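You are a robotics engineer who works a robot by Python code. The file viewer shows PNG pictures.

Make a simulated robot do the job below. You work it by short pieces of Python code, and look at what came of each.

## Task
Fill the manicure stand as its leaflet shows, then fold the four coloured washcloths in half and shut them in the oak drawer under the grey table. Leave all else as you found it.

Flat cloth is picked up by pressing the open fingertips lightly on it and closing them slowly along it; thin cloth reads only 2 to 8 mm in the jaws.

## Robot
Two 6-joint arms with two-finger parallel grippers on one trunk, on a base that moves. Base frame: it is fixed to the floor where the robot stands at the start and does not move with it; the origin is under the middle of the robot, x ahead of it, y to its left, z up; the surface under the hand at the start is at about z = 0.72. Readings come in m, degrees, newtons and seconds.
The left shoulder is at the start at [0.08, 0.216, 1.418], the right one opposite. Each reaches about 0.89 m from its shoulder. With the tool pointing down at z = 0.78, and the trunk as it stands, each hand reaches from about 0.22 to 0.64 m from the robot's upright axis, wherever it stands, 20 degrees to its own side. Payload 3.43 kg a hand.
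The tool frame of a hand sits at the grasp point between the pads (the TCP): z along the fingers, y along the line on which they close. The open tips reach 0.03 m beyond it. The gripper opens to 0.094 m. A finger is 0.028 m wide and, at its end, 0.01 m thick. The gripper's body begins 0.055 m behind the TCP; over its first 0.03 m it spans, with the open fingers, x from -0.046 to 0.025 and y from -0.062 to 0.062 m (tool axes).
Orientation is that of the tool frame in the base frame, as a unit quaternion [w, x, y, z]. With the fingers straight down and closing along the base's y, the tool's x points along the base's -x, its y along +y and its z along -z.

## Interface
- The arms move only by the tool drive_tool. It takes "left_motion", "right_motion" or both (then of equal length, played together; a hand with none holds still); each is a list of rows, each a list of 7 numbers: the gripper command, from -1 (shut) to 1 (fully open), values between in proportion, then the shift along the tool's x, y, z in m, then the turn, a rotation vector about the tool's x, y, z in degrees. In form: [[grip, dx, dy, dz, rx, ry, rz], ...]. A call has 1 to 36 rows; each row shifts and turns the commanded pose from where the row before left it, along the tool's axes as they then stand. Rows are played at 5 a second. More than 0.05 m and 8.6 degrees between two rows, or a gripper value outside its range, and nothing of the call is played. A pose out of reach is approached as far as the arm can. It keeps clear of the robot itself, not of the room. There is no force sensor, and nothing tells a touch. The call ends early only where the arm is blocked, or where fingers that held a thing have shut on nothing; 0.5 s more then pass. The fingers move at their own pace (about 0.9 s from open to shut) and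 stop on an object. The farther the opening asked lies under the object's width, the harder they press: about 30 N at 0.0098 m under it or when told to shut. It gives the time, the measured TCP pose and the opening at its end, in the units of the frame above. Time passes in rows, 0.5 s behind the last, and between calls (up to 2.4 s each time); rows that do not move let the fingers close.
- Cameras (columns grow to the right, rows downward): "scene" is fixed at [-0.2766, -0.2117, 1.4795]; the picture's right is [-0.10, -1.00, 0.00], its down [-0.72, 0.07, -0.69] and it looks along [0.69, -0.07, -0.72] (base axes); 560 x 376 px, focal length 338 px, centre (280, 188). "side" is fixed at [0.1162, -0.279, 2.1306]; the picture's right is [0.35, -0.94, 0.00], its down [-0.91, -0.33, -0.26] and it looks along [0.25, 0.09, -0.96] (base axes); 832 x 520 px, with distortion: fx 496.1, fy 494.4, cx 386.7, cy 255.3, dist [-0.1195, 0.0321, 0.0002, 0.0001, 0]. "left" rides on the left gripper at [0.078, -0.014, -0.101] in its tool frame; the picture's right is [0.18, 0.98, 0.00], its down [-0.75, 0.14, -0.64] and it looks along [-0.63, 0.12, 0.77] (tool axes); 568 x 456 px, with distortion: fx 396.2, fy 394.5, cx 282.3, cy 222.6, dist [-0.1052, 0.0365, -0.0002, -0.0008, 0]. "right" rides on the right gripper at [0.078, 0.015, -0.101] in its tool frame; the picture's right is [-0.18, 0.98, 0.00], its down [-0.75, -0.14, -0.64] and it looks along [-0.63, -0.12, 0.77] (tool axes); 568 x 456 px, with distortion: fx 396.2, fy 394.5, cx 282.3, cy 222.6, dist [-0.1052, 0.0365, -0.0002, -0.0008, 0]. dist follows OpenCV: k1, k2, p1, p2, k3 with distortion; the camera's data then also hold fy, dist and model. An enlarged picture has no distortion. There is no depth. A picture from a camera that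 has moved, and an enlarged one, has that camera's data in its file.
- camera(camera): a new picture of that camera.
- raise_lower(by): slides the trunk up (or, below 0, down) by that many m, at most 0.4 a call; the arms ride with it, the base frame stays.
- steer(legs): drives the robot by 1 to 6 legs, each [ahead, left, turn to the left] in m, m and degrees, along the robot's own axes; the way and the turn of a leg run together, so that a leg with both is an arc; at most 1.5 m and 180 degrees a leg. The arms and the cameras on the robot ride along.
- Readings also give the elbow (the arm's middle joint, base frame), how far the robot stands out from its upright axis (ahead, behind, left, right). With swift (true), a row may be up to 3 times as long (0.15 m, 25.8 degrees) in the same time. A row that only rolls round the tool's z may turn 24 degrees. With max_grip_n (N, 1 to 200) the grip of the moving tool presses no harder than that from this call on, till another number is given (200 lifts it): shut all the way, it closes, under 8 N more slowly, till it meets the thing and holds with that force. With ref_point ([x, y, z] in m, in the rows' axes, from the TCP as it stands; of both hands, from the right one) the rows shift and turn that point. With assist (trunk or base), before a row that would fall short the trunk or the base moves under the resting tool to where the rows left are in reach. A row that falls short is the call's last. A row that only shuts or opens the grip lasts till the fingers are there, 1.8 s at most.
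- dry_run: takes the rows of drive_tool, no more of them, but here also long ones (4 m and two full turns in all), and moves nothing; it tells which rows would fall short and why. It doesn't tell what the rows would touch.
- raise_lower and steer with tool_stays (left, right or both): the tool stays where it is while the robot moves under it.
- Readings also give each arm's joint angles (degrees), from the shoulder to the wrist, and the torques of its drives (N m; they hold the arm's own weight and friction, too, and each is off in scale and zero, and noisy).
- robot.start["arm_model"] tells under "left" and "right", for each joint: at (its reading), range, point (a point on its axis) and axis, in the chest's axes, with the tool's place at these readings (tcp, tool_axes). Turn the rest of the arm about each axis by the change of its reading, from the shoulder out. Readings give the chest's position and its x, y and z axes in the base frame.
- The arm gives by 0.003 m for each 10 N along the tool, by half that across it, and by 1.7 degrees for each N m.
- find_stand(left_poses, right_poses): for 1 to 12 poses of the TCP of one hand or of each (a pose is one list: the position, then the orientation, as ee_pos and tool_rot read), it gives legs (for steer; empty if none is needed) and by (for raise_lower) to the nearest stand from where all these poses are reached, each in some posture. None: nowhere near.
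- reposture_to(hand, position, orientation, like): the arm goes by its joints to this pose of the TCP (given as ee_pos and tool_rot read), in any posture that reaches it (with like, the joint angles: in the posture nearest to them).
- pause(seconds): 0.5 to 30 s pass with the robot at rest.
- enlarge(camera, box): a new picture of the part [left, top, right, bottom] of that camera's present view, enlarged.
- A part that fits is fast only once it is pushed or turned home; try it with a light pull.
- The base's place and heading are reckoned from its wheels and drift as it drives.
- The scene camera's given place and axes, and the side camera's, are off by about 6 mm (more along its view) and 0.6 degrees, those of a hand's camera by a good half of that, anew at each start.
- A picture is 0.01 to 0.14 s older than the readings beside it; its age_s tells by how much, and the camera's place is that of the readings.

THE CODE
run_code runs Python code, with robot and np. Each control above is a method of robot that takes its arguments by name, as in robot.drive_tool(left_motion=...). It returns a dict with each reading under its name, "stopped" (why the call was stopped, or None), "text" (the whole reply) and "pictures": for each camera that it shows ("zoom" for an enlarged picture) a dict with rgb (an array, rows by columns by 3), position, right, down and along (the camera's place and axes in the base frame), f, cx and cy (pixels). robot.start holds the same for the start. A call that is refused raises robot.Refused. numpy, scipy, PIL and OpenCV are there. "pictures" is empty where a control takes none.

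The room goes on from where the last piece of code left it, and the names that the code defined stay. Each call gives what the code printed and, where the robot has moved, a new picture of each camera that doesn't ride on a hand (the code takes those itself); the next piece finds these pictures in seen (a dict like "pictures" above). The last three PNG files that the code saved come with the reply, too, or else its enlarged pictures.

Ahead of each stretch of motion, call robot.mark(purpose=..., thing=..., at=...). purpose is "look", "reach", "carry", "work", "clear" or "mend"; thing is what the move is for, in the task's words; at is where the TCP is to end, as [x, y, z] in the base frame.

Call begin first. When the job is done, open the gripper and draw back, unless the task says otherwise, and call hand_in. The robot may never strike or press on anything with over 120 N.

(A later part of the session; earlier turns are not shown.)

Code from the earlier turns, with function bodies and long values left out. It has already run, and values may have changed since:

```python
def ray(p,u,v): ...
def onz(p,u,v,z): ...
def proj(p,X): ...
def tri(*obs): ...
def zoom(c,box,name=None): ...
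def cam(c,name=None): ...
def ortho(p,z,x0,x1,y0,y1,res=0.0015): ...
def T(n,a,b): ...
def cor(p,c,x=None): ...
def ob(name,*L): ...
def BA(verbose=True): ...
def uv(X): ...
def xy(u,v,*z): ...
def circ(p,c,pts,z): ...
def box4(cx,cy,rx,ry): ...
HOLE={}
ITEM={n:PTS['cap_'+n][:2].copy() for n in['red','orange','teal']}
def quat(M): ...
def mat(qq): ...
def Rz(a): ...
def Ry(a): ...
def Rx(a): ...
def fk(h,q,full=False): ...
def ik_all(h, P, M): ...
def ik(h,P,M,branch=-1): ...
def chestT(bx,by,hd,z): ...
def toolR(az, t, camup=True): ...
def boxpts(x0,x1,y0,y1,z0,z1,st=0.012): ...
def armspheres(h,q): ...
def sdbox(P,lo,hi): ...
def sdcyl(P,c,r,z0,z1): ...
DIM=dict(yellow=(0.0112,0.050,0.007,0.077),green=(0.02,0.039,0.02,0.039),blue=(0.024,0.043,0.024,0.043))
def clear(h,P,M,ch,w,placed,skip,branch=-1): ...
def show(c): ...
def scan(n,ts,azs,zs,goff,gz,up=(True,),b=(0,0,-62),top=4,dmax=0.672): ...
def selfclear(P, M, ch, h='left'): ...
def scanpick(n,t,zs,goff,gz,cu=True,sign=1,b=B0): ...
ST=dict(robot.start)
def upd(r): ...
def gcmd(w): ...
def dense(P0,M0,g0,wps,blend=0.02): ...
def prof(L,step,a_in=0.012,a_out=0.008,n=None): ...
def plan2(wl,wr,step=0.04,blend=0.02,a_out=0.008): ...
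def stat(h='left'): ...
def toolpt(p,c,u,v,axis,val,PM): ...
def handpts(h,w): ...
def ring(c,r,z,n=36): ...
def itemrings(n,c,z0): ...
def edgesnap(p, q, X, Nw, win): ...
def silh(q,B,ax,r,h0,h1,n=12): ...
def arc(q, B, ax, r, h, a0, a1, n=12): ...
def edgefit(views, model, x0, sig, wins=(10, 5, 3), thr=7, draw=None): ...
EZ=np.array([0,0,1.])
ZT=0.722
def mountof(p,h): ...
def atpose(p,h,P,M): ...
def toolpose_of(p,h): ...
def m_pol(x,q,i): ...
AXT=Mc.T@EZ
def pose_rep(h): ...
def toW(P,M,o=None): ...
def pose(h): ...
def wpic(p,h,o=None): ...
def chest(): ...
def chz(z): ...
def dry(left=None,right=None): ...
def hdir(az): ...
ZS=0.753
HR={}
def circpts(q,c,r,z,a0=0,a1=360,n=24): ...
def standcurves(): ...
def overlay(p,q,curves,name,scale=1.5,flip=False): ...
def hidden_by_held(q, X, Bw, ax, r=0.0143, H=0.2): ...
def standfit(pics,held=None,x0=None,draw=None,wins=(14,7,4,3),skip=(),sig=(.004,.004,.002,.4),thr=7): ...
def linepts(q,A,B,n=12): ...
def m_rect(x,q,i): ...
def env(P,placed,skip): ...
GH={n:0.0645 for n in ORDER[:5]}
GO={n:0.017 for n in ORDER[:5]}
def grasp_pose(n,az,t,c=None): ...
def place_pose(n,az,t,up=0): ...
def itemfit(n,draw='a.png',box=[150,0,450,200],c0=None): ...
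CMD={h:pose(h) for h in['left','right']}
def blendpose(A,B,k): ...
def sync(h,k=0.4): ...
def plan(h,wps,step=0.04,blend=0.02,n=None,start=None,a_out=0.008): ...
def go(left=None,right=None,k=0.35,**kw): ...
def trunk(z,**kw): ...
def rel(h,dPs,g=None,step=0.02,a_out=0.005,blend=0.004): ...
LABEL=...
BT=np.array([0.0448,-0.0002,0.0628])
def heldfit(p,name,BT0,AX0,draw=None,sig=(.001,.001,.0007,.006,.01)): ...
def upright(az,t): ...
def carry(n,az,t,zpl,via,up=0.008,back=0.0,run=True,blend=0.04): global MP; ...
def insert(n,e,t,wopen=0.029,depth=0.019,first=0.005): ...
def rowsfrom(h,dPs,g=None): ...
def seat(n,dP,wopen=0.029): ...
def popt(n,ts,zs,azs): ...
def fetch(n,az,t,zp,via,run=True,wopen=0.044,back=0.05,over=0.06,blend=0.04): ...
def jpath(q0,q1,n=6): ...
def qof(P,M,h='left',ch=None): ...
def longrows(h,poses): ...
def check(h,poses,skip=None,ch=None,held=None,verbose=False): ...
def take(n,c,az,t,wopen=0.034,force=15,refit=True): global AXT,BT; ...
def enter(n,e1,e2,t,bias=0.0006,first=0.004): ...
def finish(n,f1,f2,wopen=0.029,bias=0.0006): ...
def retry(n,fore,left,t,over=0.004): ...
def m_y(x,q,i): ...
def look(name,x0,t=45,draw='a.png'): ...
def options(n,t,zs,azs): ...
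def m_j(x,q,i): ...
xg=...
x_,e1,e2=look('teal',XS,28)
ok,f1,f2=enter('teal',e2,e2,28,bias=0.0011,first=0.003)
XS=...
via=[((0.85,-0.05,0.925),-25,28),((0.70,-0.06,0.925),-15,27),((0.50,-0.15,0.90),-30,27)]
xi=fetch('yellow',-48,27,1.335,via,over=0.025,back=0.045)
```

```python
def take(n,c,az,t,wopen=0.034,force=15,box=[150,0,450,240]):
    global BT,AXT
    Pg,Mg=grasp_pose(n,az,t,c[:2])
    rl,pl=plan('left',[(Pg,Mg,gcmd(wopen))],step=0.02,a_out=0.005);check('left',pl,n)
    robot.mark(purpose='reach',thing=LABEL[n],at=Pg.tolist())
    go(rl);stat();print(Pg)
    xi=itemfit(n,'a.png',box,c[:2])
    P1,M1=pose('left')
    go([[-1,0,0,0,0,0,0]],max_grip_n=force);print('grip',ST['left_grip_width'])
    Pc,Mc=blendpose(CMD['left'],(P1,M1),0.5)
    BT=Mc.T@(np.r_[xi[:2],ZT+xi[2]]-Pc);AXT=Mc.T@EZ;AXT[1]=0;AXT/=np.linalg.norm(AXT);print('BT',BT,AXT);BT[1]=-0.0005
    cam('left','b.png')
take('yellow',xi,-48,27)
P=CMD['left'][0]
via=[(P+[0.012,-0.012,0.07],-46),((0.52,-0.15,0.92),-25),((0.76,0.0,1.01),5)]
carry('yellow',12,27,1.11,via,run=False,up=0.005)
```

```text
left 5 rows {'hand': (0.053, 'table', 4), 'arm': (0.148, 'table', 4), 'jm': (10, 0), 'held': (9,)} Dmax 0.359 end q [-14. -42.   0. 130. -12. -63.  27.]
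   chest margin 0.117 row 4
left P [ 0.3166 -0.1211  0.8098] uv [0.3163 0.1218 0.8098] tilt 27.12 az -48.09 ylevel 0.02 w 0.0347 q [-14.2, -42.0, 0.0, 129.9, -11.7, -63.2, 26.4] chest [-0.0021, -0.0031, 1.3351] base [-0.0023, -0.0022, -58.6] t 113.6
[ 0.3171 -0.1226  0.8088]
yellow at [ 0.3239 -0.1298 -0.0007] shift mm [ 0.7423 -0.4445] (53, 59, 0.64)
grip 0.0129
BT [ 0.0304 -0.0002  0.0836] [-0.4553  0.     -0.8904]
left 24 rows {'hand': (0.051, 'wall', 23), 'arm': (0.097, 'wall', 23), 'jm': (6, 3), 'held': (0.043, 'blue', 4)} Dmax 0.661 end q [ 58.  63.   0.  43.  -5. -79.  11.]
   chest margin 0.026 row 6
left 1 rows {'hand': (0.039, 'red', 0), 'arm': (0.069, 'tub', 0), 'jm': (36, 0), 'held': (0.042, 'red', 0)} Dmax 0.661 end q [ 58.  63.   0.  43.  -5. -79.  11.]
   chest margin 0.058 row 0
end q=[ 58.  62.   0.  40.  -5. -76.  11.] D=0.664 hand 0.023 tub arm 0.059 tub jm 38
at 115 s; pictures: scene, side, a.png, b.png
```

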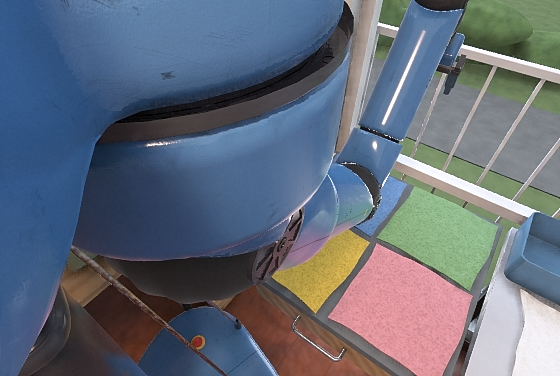

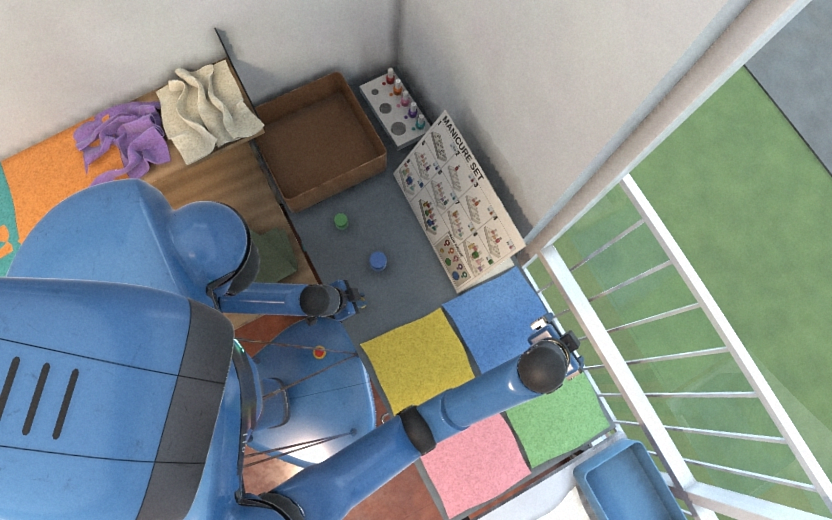

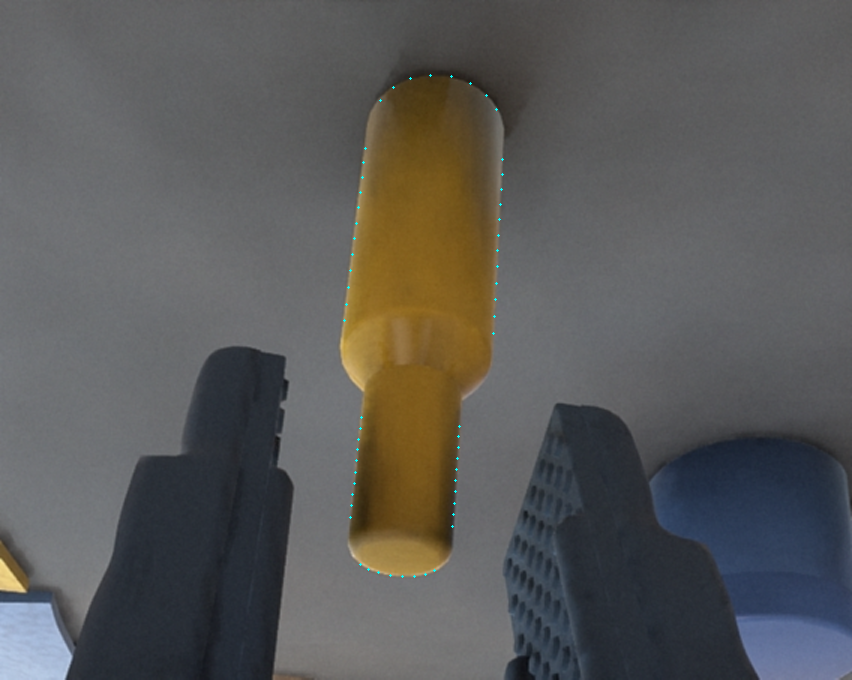

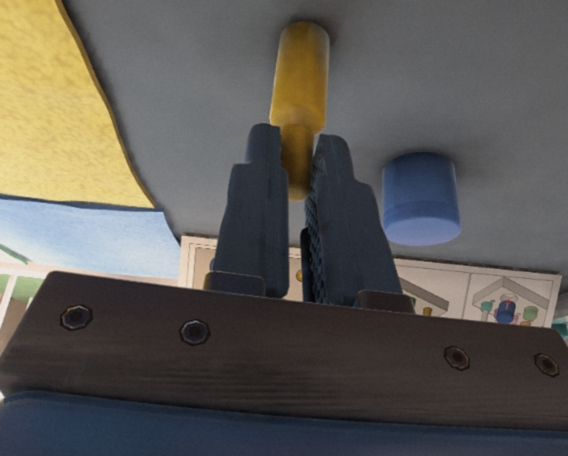

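```python
carry('yellow',12,27,1.11,via,up=0.005,back=0.0003)
x_,e1,e2=look('yellow',XS,27)
```

```text
left 24 rows {'hand': (0.051, 'wall', 23), 'arm': (0.098, 'wall', 23), 'jm': (6, 3), 'held': (0.043, 'blue', 4)} Dmax 0.660 end q [ 58.  63.   0.  43.  -5. -79.  11.]
   chest margin 0.026 row 6
left 1 rows {'hand': (0.039, 'red', 0), 'arm': (0.068, 'tub', 0), 'jm': (36, 0), 'held': (0.042, 'red', 0)} Dmax 0.660 end q [ 58.  63.   0.  43.  -5. -79.  11.]
   chest margin 0.058 row 0
end q=[ 58.  62.   0.  40.  -5. -76.  11.] D=0.664 hand 0.023 tub arm 0.059 tub jm 38
left P [0.9683 0.076  0.8469] uv [0.6687 0.7044 0.8469] tilt 26.83 az 11.69 ylevel 0.14 w 0.0129 q [58.4, 63.2, 0.0, 42.7, -5.0, -79.5, 10.5] chest [-0.0022, -0.0029, 1.109] base [-0.0024, -0.0022, -58.6] t 123.5
[0.9685 0.0764 0.8463]
held fit mm [ 2.6868  0.2333 -3.9493] tilt deg [0.0247 0.0508] (38, 47, 0.47)
stand [ 0.0024 -0.0016 -0.0008  0.0549] (123, 129, 0.33) hole [0.9796 0.0783 0.7522]
hole-bottom mm (fore,left,up) [ 1.1388  0.4865 -6.2096] [-1.4924  0.3105 -2.2432] axis [0.0066 0.0004 1.    ] [0.0068 0.0013 1.    ]
at 124 s; pictures: scene, side, b.png, a.png
```

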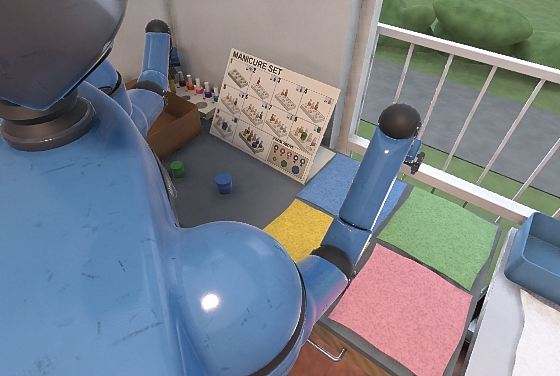

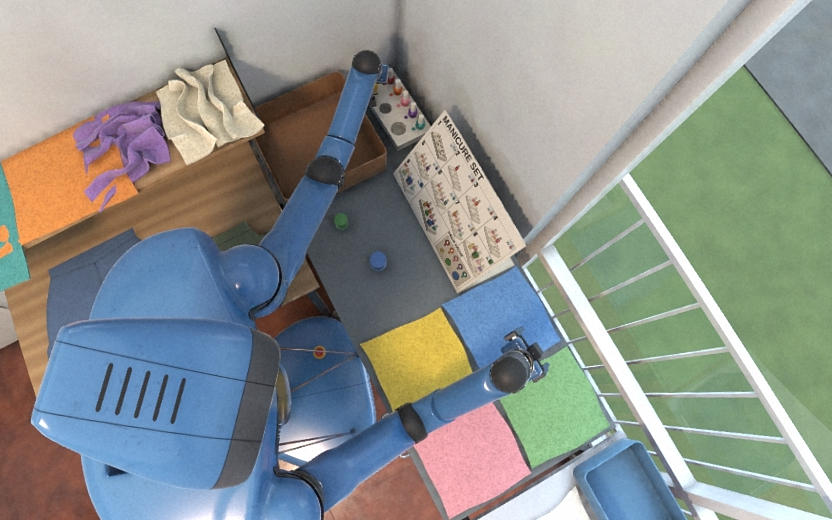

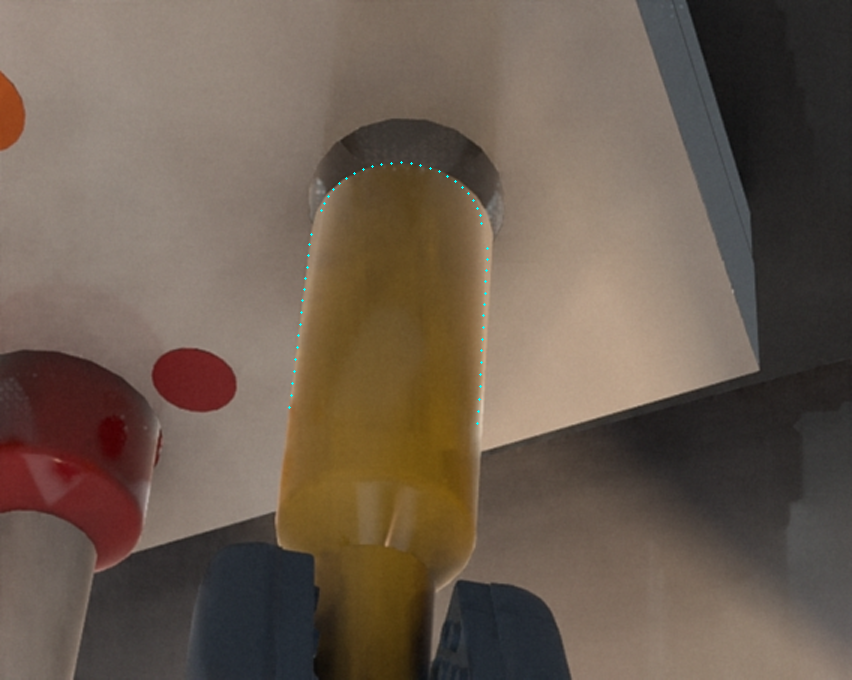

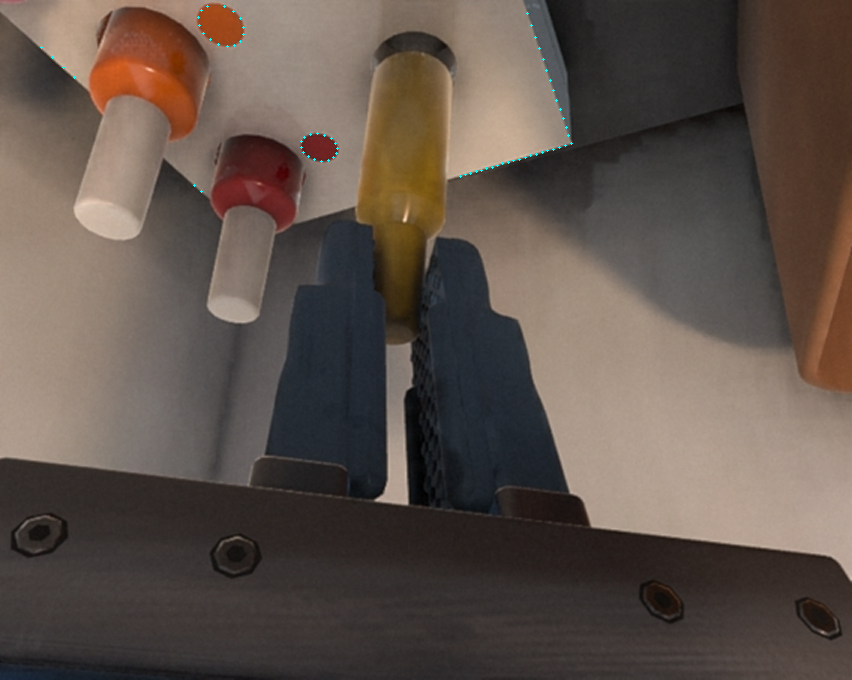

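```python
p=look.p;Pc,Mc=toolpose_of(p,'left');q=cor(p,'left');B=Pc+Mc@BT;ax=Mc@AXT
L=[silh(q,B,ax,0.0109,0.003,0.045,16),arc(q,B,ax,0.0109-0.0007,0.0009,-75,75,16)]
overlay(p,q,[l[0] for l in L],'a.png')
b,a=heldfit(p,'yellow',BT,AXT,None,sig=(.0005,.0005,.00005,.001,.001));Pw,Mw=toW(Pc,Mc);print(look.F@(Mw@(b-BT))*1000)
```

```text
held fit mm [-0.5897  0.0169 -0.0018] tilt deg [0.0035 0.0066] (33, 42, 0.4)
[-0.5939  0.0089  0.0021]
at 124 s; pictures: a.png
```

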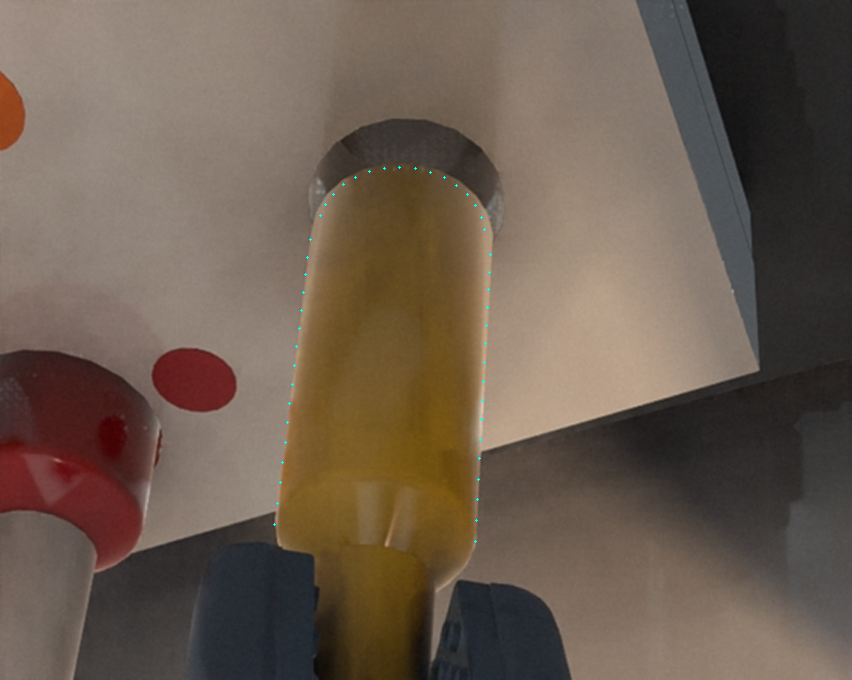

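```python
e=e1-0.00012*look.F[1]
ok,f1,f2=enter('yellow',e,e,27,bias=0.0003,first=0.0035);print(ok)
if ok:
    finish('yellow',f1,f1,bias=0.0003,wopen=0.028)
```

```text
moved mm [  0.9573   0.2316 -10.7   ] asked [ 0.8388  0.3665 -9.7096] [0.04, 22.72, -0.44, 6.96, -0.09, 0.61, 0.04] [0.25, 22.84, -0.06, 6.87, -0.1, 0.66, -0.03]
held fit mm [ 0.8948 -0.7035  0.5744] tilt deg [ 0.0345 -0.7823] (39, 45, 0.59)
stand [ 0.0025 -0.0014 -0.0005  0.041 ] (124, 131, 0.31) hole [0.9797 0.0785 0.7525]
hole-bottom mm (fore,left,up) [0.1379 0.2536 4.8428] [-0.7194  0.016   4.2674] axis [ 0.0071 -0.0002  1.    ] [ 0.0105 -0.0134  0.9999]
True
moved mm [ -0.3974  -0.1097 -14.    ] asked [ -0.1155   0.1573 -14.0572] [0.1, 22.46, -0.33, 6.65, -0.09, 0.57, 0.01]
left P [0.9692 0.0769 0.8215] uv [0.6688 0.7057 0.8215] tilt 26.83 az 11.69 ylevel 0.14 w 0.0279 q [58.5, 62.4, 0.0, 39.8, -5.0, -75.9, 10.7] chest [-0.0019, -0.003, 1.109] base [-0.0023, -0.0022, -58.6] t 126.2
at 126 s; pictures: scene, side, b.png, a.png, c.png
```

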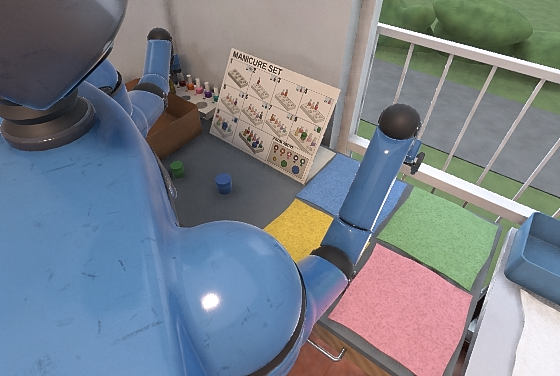

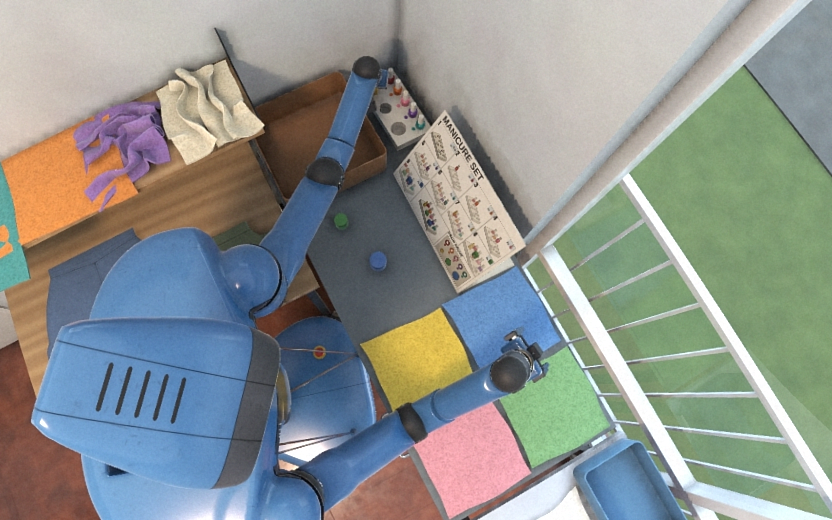

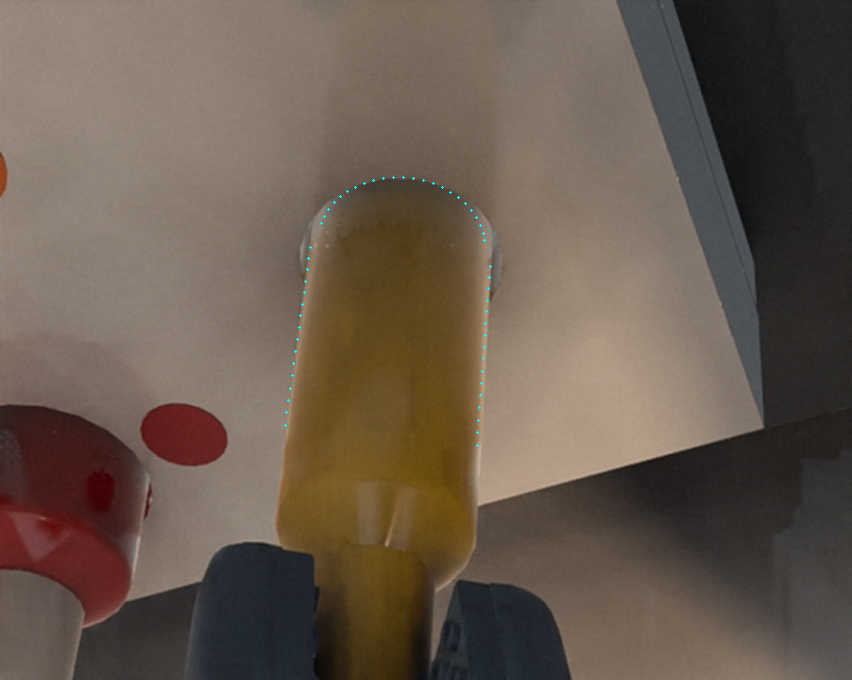

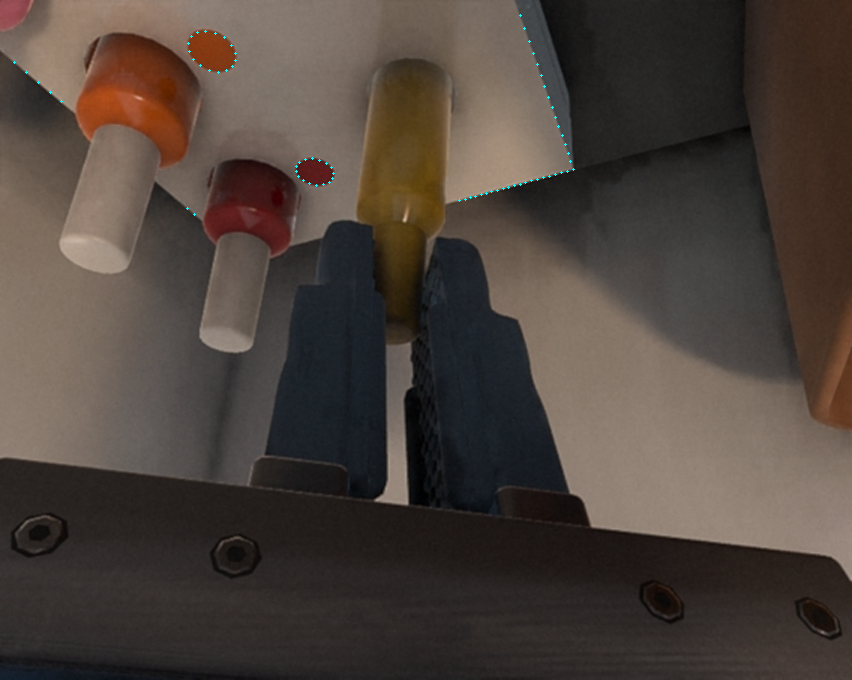

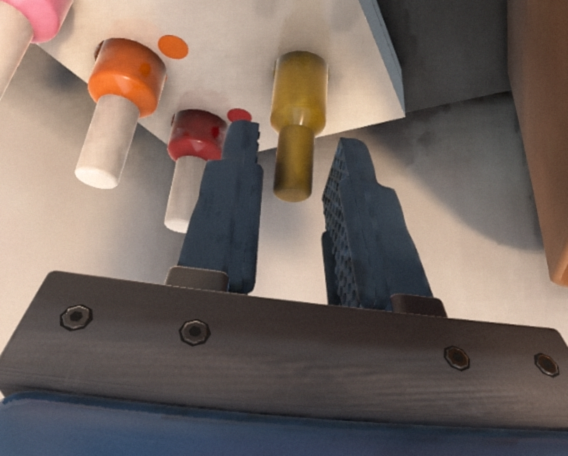

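```python
GH['green']=0.036;GO['green']=0.023
options('green',16,[1.27,1.31],[-15,0,15,30,50]);popt('green',[12,15,18,21],[1.08,1.12,1.16],[-20,-5,10,25])
```

```text
green 16 1.27 -15 q=[ 54. -16.   0. 125.   3. -93. -11.] D=0.384 hand 0.024 table arm 0.080 tub jm 22 pre: jm 15 chest -0.023
green 16 1.27 0 q=[ 50. -16.   0. 125.  -2. -93.   7.] D=0.383 hand 0.024 table arm 0.087 tub jm 22 pre: jm 15 chest -0.019
green 16 1.27 15 q=[ 46. -15.   0. 124.  -7. -94.  24.] D=0.386 hand 0.024 table arm 0.093 tub jm 21 pre: jm 14 chest -0.009
green 16 1.27 30 q=[ 43. -14.   0. 123. -11. -97.  41.] D=0.393 hand 0.024 table arm 0.096 bench jm 18 pre: jm 11 chest 0.003
green 16 1.27 50 q=[  41.  -11.    0.  120.  -15. -102.   62.] D=0.405 hand 0.024 table arm 0.091 bench jm 13 pre: jm 5 chest 0.020
green 16 1.31 -15 q=[ 54. -17.   0. 118.   3. -85. -11.] D=0.415 hand 0.024 table arm 0.080 tub jm 29 pre: jm 21 chest -0.032
green 16 1.31 0 q=[ 50. -17.   0. 118.  -2. -85.   7.] D=0.415 hand 0.024 table arm 0.087 tub jm 29 pre: jm 21 chest -0.027
green 16 1.31 15 q=[ 46. -16.   0. 118.  -7. -87.  25.] D=0.418 hand 0.024 table arm 0.093 tub jm 28 pre: jm 21 chest -0.017
green 16 1.31 30 q=[ 43. -15.   0. 116. -11. -90.  43.] D=0.423 hand 0.024 table arm 0.097 tub jm 25 pre: jm 18 chest -0.005
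green 16 1.31 50 q=[ 41. -12.   0. 114. -15. -95.  64.] D=0.435 hand 0.024 table arm 0.098 tub jm 20 pre: jm 13 chest 0.012
place green 12 1.08 -5 q=[ 56.  66.   0.  35.   1. -89.  -4.] D=0.671 hand 0.007 stand arm 0.050 tub jm 26
place green 12 1.08 10 q=[ 55.  66.   0.  34.  -3. -89.  12.] D=0.672 hand 0.007 stand arm 0.053 tub jm 26
place green 15 1.08 -20 q=[ 57.  63.   0.  41.   5. -90. -19.] D=0.663 hand 0.006 stand arm 0.039 tub jm 25
place green 15 1.08 -5 q=[ 56.  62.   0.  43.   1. -90.  -4.] D=0.660 hand 0.006 stand arm 0.036 tub jm 25
place green 15 1.08 10 q=[ 55.  62.   0.  42.  -3. -90.  12.] D=0.661 hand 0.006 stand arm 0.041 tub jm 25
place green 15 1.08 25 q=[ 53.  64.   0.  39.  -7. -90.  28.] D=0.666 hand 0.006 stand arm 0.052 tub jm 25
place green 15 1.12 -20 q=[ 57.  62.   0.  36.   5. -84. -20.] D=0.669 hand 0.006 stand arm 0.043 tub jm 31
place green 15 1.12 -5 q=[ 56.  61.   0.  39.   1. -84.  -4.] D=0.666 hand 0.006 stand arm 0.045 tub jm 31
place green 15 1.12 10 q=[ 55.  61.   0.  38.  -3. -84.  13.] D=0.667 hand 0.006 stand arm 0.049 tub jm 31
place green 15 1.12 25 q=[ 53.  63.   0.  33.  -7. -83.  29.] D=0.673 hand 0.006 stand arm 0.054 tub jm 31
place green 18 1.08 -20 q=[ 58.  60.   0.  47.   6. -90. -19.] D=0.653 hand 0.006 stand arm 0.023 tub jm 25
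place green 18 1.08 -5 q=[ 56.  59.   0.  49.   1. -90.  -4.] D=0.649 hand 0.006 stand arm 0.022 tub jm 25
place green 18 1.08 10 q=[ 54.  59.   0.  49.  -4. -90.  12.] D=0.650 hand 0.006 stand arm 0.027 tub jm 25
place green 18 1.08 25 q=[ 53.  61.   0.  45.  -9. -90.  28.] D=0.657 hand 0.006 stand arm 0.038 tub jm 25
place green 18 1.12 -20 q=[ 58.  58.   0.  43.   6. -84. -20.] D=0.660 hand 0.006 stand arm 0.038 tub jm 31
place green 18 1.12 -5 q=[ 56.  57.   0.  46.   1. -85.  -4.] D=0.656 hand 0.006 stand arm 0.041 tub jm 30
place green 18 1.12 10 q=[ 54.  57.   0.  45.  -4. -85.  13.] D=0.657 hand 0.006 stand arm 0.045 tub jm 30
place green 18 1.12 25 q=[ 53.  59.   0.  41.  -9. -84.  29.] D=0.664 hand 0.006 stand arm 0.051 tub jm 31
place green 18 1.16 -20 q=[ 58.  58.   0.  37.   6. -78. -21.] D=0.669 hand 0.006 stand arm 0.038 tub jm 35
place green 18 1.16 -5 q=[ 56.  56.   0.  40.   1. -78.  -4.] D=0.665 hand 0.006 stand arm 0.041 tub jm 37
place green 18 1.16 10 q=[ 54.  57.   0.  39.  -4. -78.  13.] D=0.666 hand 0.006 stand arm 0.045 tub jm 37
place green 18 1.16 25 q=[ 53.  60.   0.  33.  -9. -77.  30.] D=0.673 hand 0.006 stand arm 0.051 tub jm 31
place green 21 1.08 -20 q=[ 58.  57.   0.  53.   7. -90. -20.] D=0.643 hand 0.005 stand arm 0.011 tub jm 25
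place green 21 1.08 -5 q=[ 56.  56.   0.  55.   1. -89.  -4.] D=0.638 hand 0.003 tub arm 0.011 tub jm 26
place green 21 1.08 10 q=[ 54.  56.   0.  54.  -5. -89.  12.] D=0.640 hand 0.003 tub arm 0.017 tub jm 26
place green 21 1.08 25 q=[ 52.  58.   0.  50. -10. -90.  28.] D=0.648 hand 0.005 stand arm 0.028 tub jm 25
place green 21 1.12 -20 q=[ 58.  55.   0.  49.   7. -84. -20.] D=0.650 hand 0.005 stand arm 0.033 tub jm 31
place green 21 1.12 -5 q=[ 56.  54.   0.  51.   1. -84.  -4.] D=0.646 hand 0.003 tub arm 0.036 tub jm 31
place green 21 1.12 10 q=[ 54.  54.   0.  50.  -5. -84.  13.] D=0.647 hand 0.003 tub arm 0.040 tub jm 31
place green 21 1.12 25 q=[ 52.  56.   0.  46. -10. -84.  29.] D=0.655 hand 0.005 stand arm 0.047 tub jm 31
place green 21 1.16 -20 q=[ 58.  54.   0.  43.   7. -78. -21.] D=0.660 hand 0.005 stand arm 0.033 tub jm 37
place green 21 1.16 -5 q=[ 56.  53.   0.  46.   1. -78.  -4.] D=0.655 hand 0.003 tub arm 0.036 tub jm 37
place green 21 1.16 10 q=[ 54.  53.   0.  45.  -5. -78.  13.] D=0.657 hand 0.003 tub arm 0.040 tub jm 37
place green 21 1.16 25 q=[ 52.  56.   0.  40. -11. -78.  30.] D=0.664 hand 0.005 stand arm 0.047 tub jm 37
at 126 s; pictures: none, as the robot has not moved
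```

```python
via=[((0.80,0.04,0.96),25,20),((0.62,0.0,0.885),45,17)]
fetch('green',52,17,1.29,via,over=0.0,back=0.045,run=False,wopen=0.066)
```

```text
left 17 rows {'hand': (0.031, 'tub', 11), 'arm': (0.103, 'wall', 0), 'jm': (1, 10), 'held': (9,)} Dmax 0.658 end q [  37.  -11.    0.  124.  -17. -107.   66.]
   chest margin 0.018 row 16
at 126 s; pictures: none, as the robot has not moved
```

```python
via=[((0.80,0.03,0.96),15,24),((0.61,-0.02,0.885),32,20)]
fetch('green',52,17,1.31,via,over=0.0,back=0.045,run=False,wopen=0.066)
xi=fetch('green',52,17,1.31,via,over=0.0,back=0.045,wopen=0.066);cam('left','b.png')
```

```text
left 17 rows {'hand': (0.034, 'green', 16), 'arm': (0.104, 'wall', 0), 'jm': (9, 11), 'held': (9,)} Dmax 0.657 end q [  37.  -11.    0.  121.  -17. -104.   67.]
   chest margin 0.015 row 16
left 17 rows {'hand': (0.034, 'green', 16), 'arm': (0.104, 'wall', 0), 'jm': (9, 11), 'held': (9,)} Dmax 0.657 end q [  37.  -11.    0.  121.  -17. -104.   67.]
   chest margin 0.015 row 16
left P [ 0.5182 -0.0037  0.8218] uv [0.3875 0.344  0.8218] tilt 17.13 az 52.28 ylevel -0.13 w 0.0646 q [37.1, -11.5, 0.0, 120.8, -16.7, -103.3, 67.8] chest [-0.0021, -0.0031, 1.3102] base [-0.0023, -0.0022, -58.6] t 133.2
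[ 0.5183 -0.0021  0.823 ]
green at [0.5324 0.0143 0.0003] shift mm [1.8532 0.747 ] (50, 57, 0.49)
at 133 s; pictures: scene, side, a.png, b.png
```

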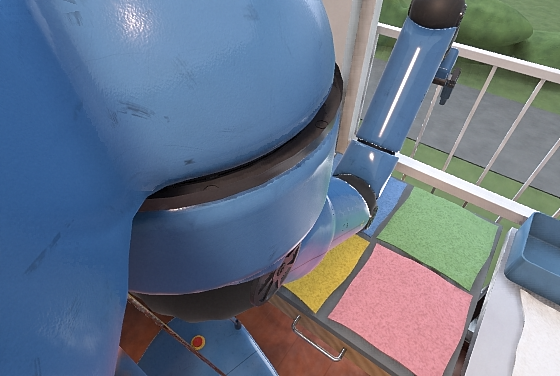

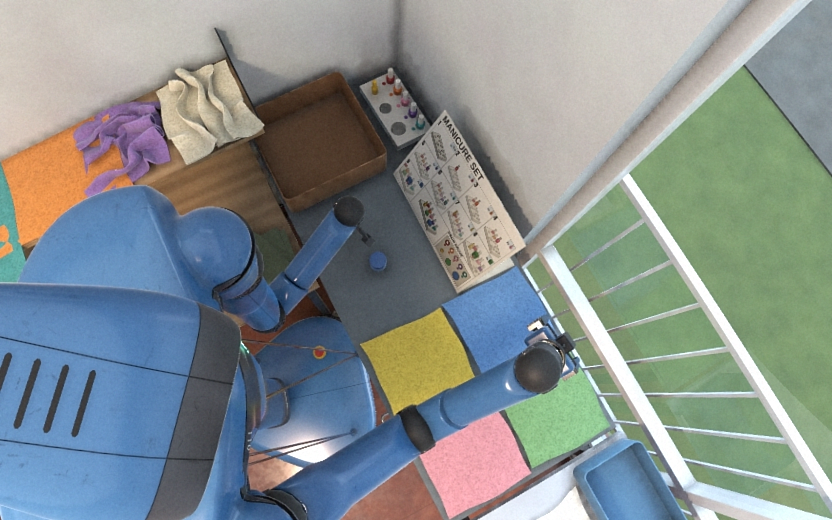

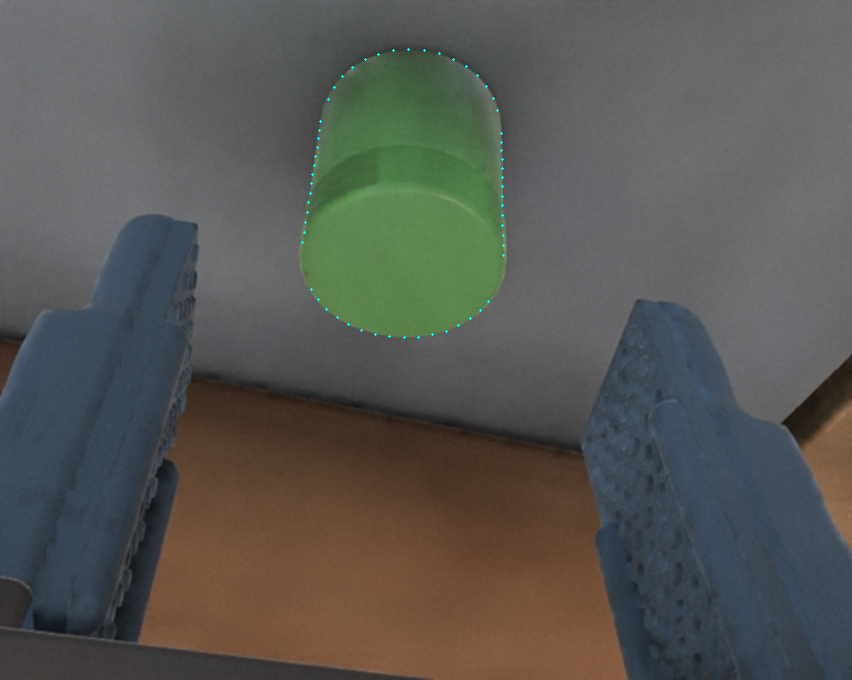

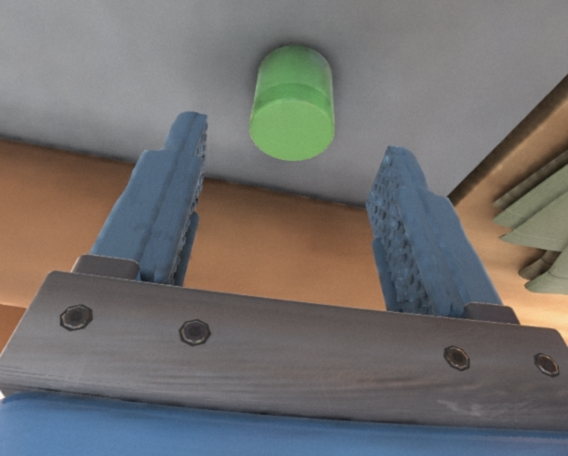

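```python
take('green',xi,52,17,wopen=0.056,box=[170,50,430,260])
P=CMD['left'][0]
via=[(P+[0.008,-0.012,0.085],48),((0.62,-0.02,0.91),30),((0.80,0.01,0.965),10)]
carry('green',3,17,1.14,via,run=False,up=0.005)
```

```text
left 5 rows {'hand': (0.024, 'table', 4), 'arm': (0.099, 'tub', 4), 'jm': (13, 0), 'held': (9,)} Dmax 0.437 end q [ 40. -12.   0. 113. -16. -95.  67.]
   chest margin 0.011 row 4
left P [0.5293 0.0085 0.7799] uv [0.3876 0.3605 0.7799] tilt 17.08 az 52.30 ylevel 0.02 w 0.0564 q [40.1, -11.4, 0.0, 113.2, -16.0, -95.4, 67.1] chest [-0.002, -0.0031, 1.3102] base [-0.0023, -0.0022, -58.6] t 134.5
[0.5283 0.009  0.78  ]
green at [ 0.5325  0.015  -0.0003] shift mm [0.0518 0.7059] (47, 57, 0.51)
grip 0.0374
BT [0.0102 0.0011 0.0578] [-0.2934  0.     -0.956 ]
left 17 rows {'hand': (0.033, 'table', 0), 'arm': (0.103, 'tub', 0), 'jm': (3, 5), 'held': (0.029, 'tub', 6)} Dmax 0.658 end q [ 55.  58.   0.  44.  -1. -85.   5.]
   chest margin 0.013 row 0
left 1 rows {'hand': (0.03, 'stand', 0), 'arm': (0.065, 'tub', 0), 'jm': (30, 0), 'held': (0.033, 'pink', 0)} Dmax 0.658 end q [ 55.  58.   0.  44.  -1. -85.   5.]
   chest margin 0.058 row 0
end q=[ 55.  58.   0.  41.  -1. -82.   5.] D=0.663 hand 0.006 stand arm 0.044 tub jm 33
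at 136 s; pictures: scene, side, a.png, b.png
```

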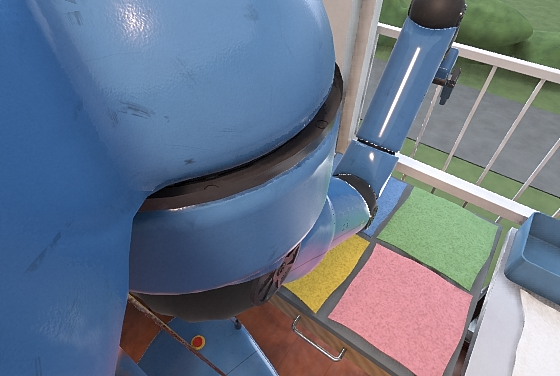

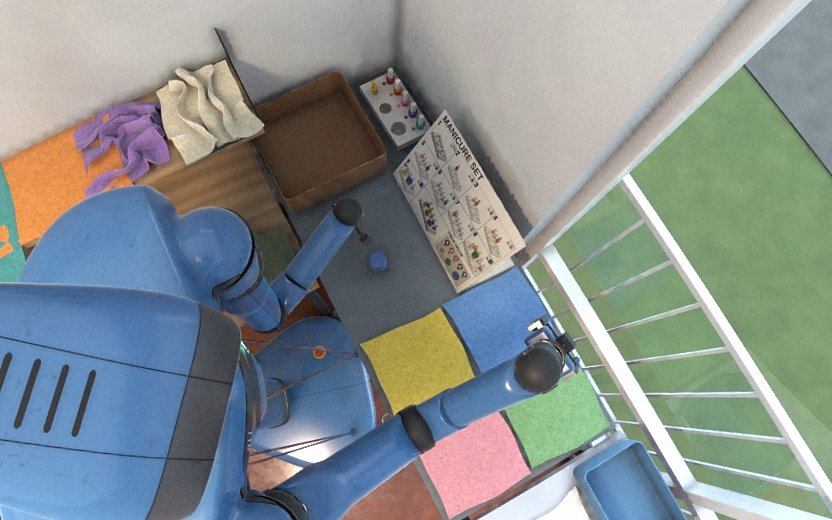

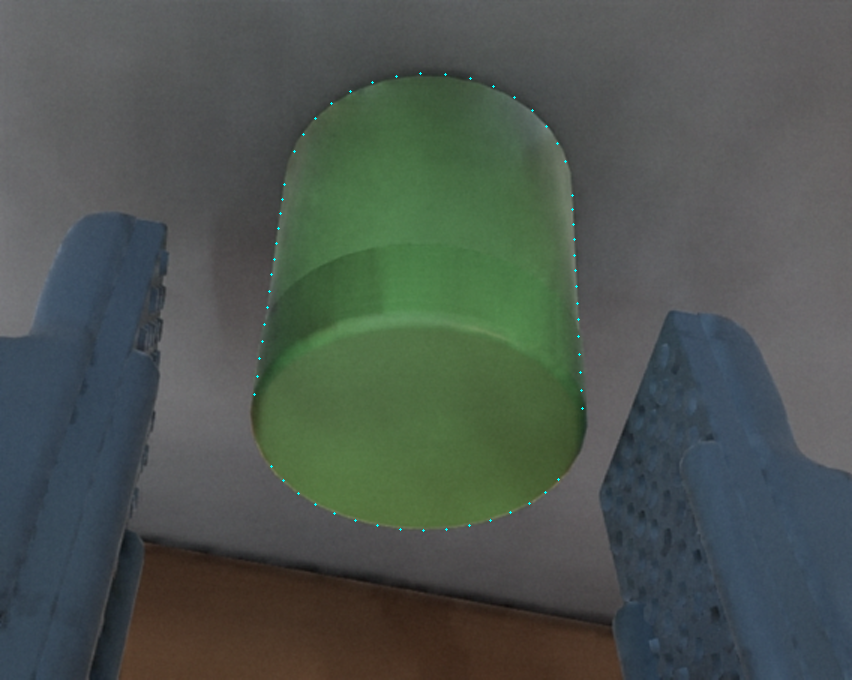

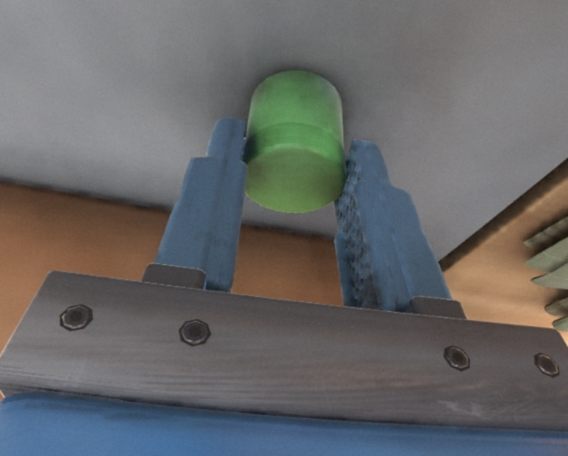

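```python
via=[(P+[0.018,-0.022,0.075],42),((0.64,-0.035,0.90),18),((0.80,0.005,0.965),6)]
carry('green',3,17,1.14,via,run=False,up=0.005)
carry('green',3,17,1.14,via,up=0.005,back=0.0003)
def heldfit(p,name,BT0,AX0,draw=None,sig=(.001,.001,.0007,.006,.01)):
    Pc,Mc=toolpose_of(p,'left');q=cor(p,'left');B0=Pc+Mc@BT0;a0=Mc@AX0;r,hh,r2,h2=DIM[name]
    f=np.cross(Mc[:,1],a0);f/=np.linalg.norm(f);f*=np.sign(f@Mc[:,2]);l=np.cross(a0,f);hg=GH[name]
    def BA_(x):
        ax=a0+x[3]*f+x[4]*l;ax/=np.linalg.norm(ax);return B0+a0*hg+x[0]*f+x[1]*l+x[2]*a0-ax*hg,ax
    def model(x,q,i):
        B,ax=BA_(x);return [silh(q,B,ax,r,0.003,hh*0.45,10),arc(q,B,ax,r-0.0006,0.0006,-75,75,24),arc(q,B,ax,r2-0.0008,hh-0.0002,125,235,14)]
    x,inf=edgefit([(p,q)],model,np.zeros(5),(.001,.001,.0001,.004,.003),draw=draw,wins=(8,4,3),thr=5);B,ax=BA_(x)
    print('held fit mm',x[:3]*1000,'tilt deg',np.degrees(x[3:]),inf)
    return Mc.T@(B-Pc),Mc.T@ax
x_,e1,e2=look('green',XS,17)
```

```text
left 17 rows {'hand': (0.033, 'table', 0), 'arm': (0.103, 'tub', 0), 'jm': (7, 7), 'held': (0.022, 'tub', 6)} Dmax 0.658 end q [ 55.  58.   0.  44.  -1. -85.   5.]
   chest margin 0.013 row 0
left 1 rows {'hand': (0.03, 'stand', 0), 'arm': (0.065, 'tub', 0), 'jm': (30, 0), 'held': (0.033, 'pink', 0)} Dmax 0.658 end q [ 55.  58.   0.  44.  -1. -85.   5.]
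   chest margin 0.058 row 0
end q=[ 55.  58.   0.  41.  -1. -82.   5.] D=0.663 hand 0.006 stand arm 0.044 tub jm 33
left 17 rows {'hand': (0.033, 'table', 0), 'arm': (0.103, 'tub', 0), 'jm': (7, 7), 'held': (0.022, 'tub', 6)} Dmax 0.657 end q [ 55.  58.   0.  45.  -1. -86.   5.]
   chest margin 0.013 row 0
left 1 rows {'hand': (0.03, 'stand', 0), 'arm': (0.065, 'tub', 0), 'jm': (29, 0), 'held': (0.033, 'pink', 0)} Dmax 0.657 end q [ 55.  58.   0.  45.  -1. -86.   5.]
   chest margin 0.058 row 0
end q=[ 55.  57.   0.  41.  -1. -82.   5.] D=0.663 hand 0.006 stand arm 0.044 tub jm 33
left P [0.9261 0.025  0.8169] uv [0.6715 0.6382 0.8169] tilt 17.25 az 2.90 ylevel 0.00 w 0.0374 q [55.3, 57.5, 0.0, 45.5, -1.5, -85.7, 4.8] chest [-0.0021, -0.0028, 1.1409] base [-0.0023, -0.0022, -58.6] t 142.4
[0.9268 0.0253 0.8162]
held fit mm [-0.0224 -0.0774 -0.004 ] tilt deg [0.0542 0.0068] (45, 50, 0.48)
stand [ 0.002  -0.0015 -0.0005  0.0014] (79, 80, 0.26) hole [0.9339 0.0252 0.7525]
hole-bottom mm (fore,left,up) [ 0.261   0.3784 -6.075 ] [ 0.3174  0.46   -6.0708] axis [-0.0027 -0.0001  1.    ] [-0.0018  0.      1.    ]
at 142 s; pictures: scene, side, b.png, a.png
```

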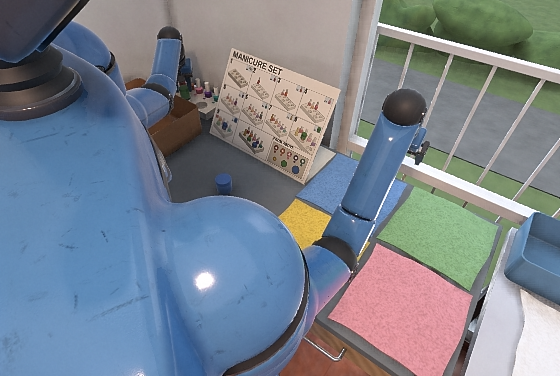

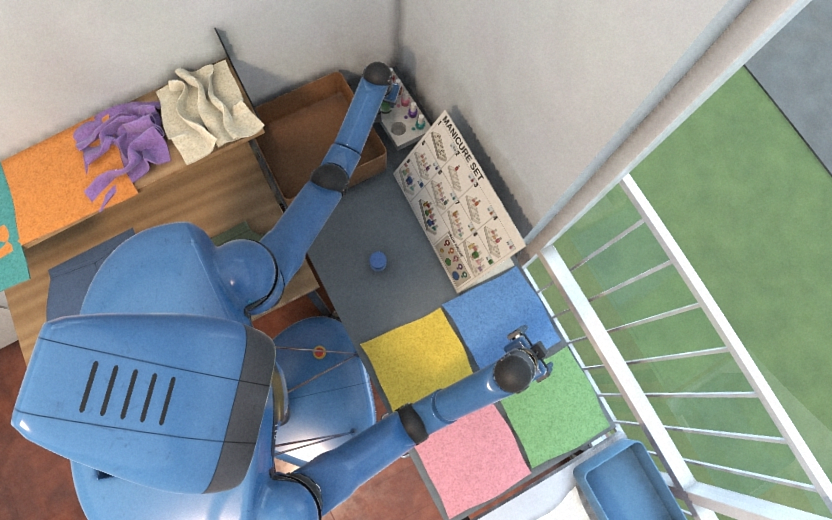

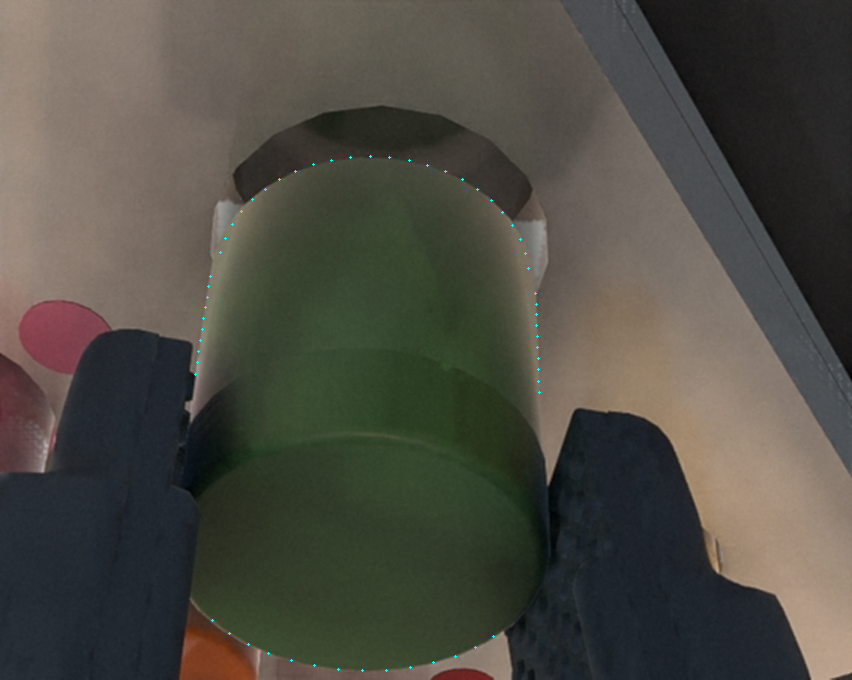

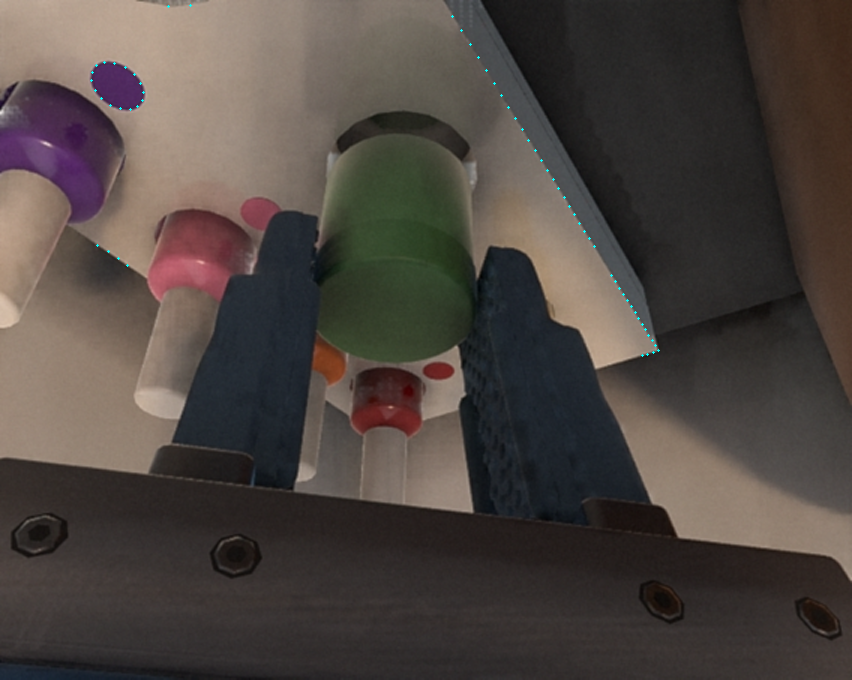

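```python
p=look.p;q=wpic(p,'left');H=np.r_[HOLE['green']+x_[:2],ZS+x_[2]]
xh,inf=edgefit([(p,q)],lambda x,q,i:[arc(q,np.r_[x,H[2]],EZ,HR['green'],0,-85,85,40)],H[:2],[.002,.002],wins=(5,3),thr=4);dh=np.r_[xh-H[:2],0];print('own rim',look.F@dh*1000,inf)
e=e2+0.5*dh
ok,f1,f2=enter('green',e,e,17,bias=0.0003,first=0.0035);print(ok)
if ok:
    finish('green',f1,f1,bias=0.0003,wopen=0.050)
```

```text
own rim [-0.0741  0.0863  0.    ] (38, 39, 0.52)
moved mm [ 0.3049  0.1924 -9.8   ] asked [-0.0196  0.5031 -9.5708] [-0.08, 21.75, -0.02, 7.32, -0.07, 0.42, 0.02] [-0.05, 21.68, -0.27, 7.21, -0.04, 0.36, -0.02]
held fit mm [-0.1561 -0.0841  0.0586] tilt deg [0.0375 0.0162] (36, 43, 0.43)
stand [ 0.002  -0.0015 -0.0004  0.0073] (70, 70, 0.24) hole [0.9339 0.0253 0.7526]
hole-bottom mm (fore,left,up) [0.0806 0.1992 3.6935] [0.2605 0.2935 3.6353] axis [-0.0021 -0.0003  1.    ] [-0.0015  0.      1.    ]
True
moved mm [  0.1878   0.5047 -15.3   ] asked [ -0.1164   0.1339 -15.2065] [-0.38, 21.31, -0.17, 7.26, -0.05, 0.32, 0.04]
left P [0.9268 0.0256 0.7914] uv [0.6716 0.6391 0.7914] tilt 17.25 az 2.92 ylevel 0.12 w 0.0503 q [55.4, 57.1, 0.0, 41.7, -1.5, -81.6, 4.8] chest [-0.0018, -0.0031, 1.1408] base [-0.0023, -0.0022, -58.6] t 145.3
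at 145 s; pictures: scene, side, b.png, a.png, c.png
```

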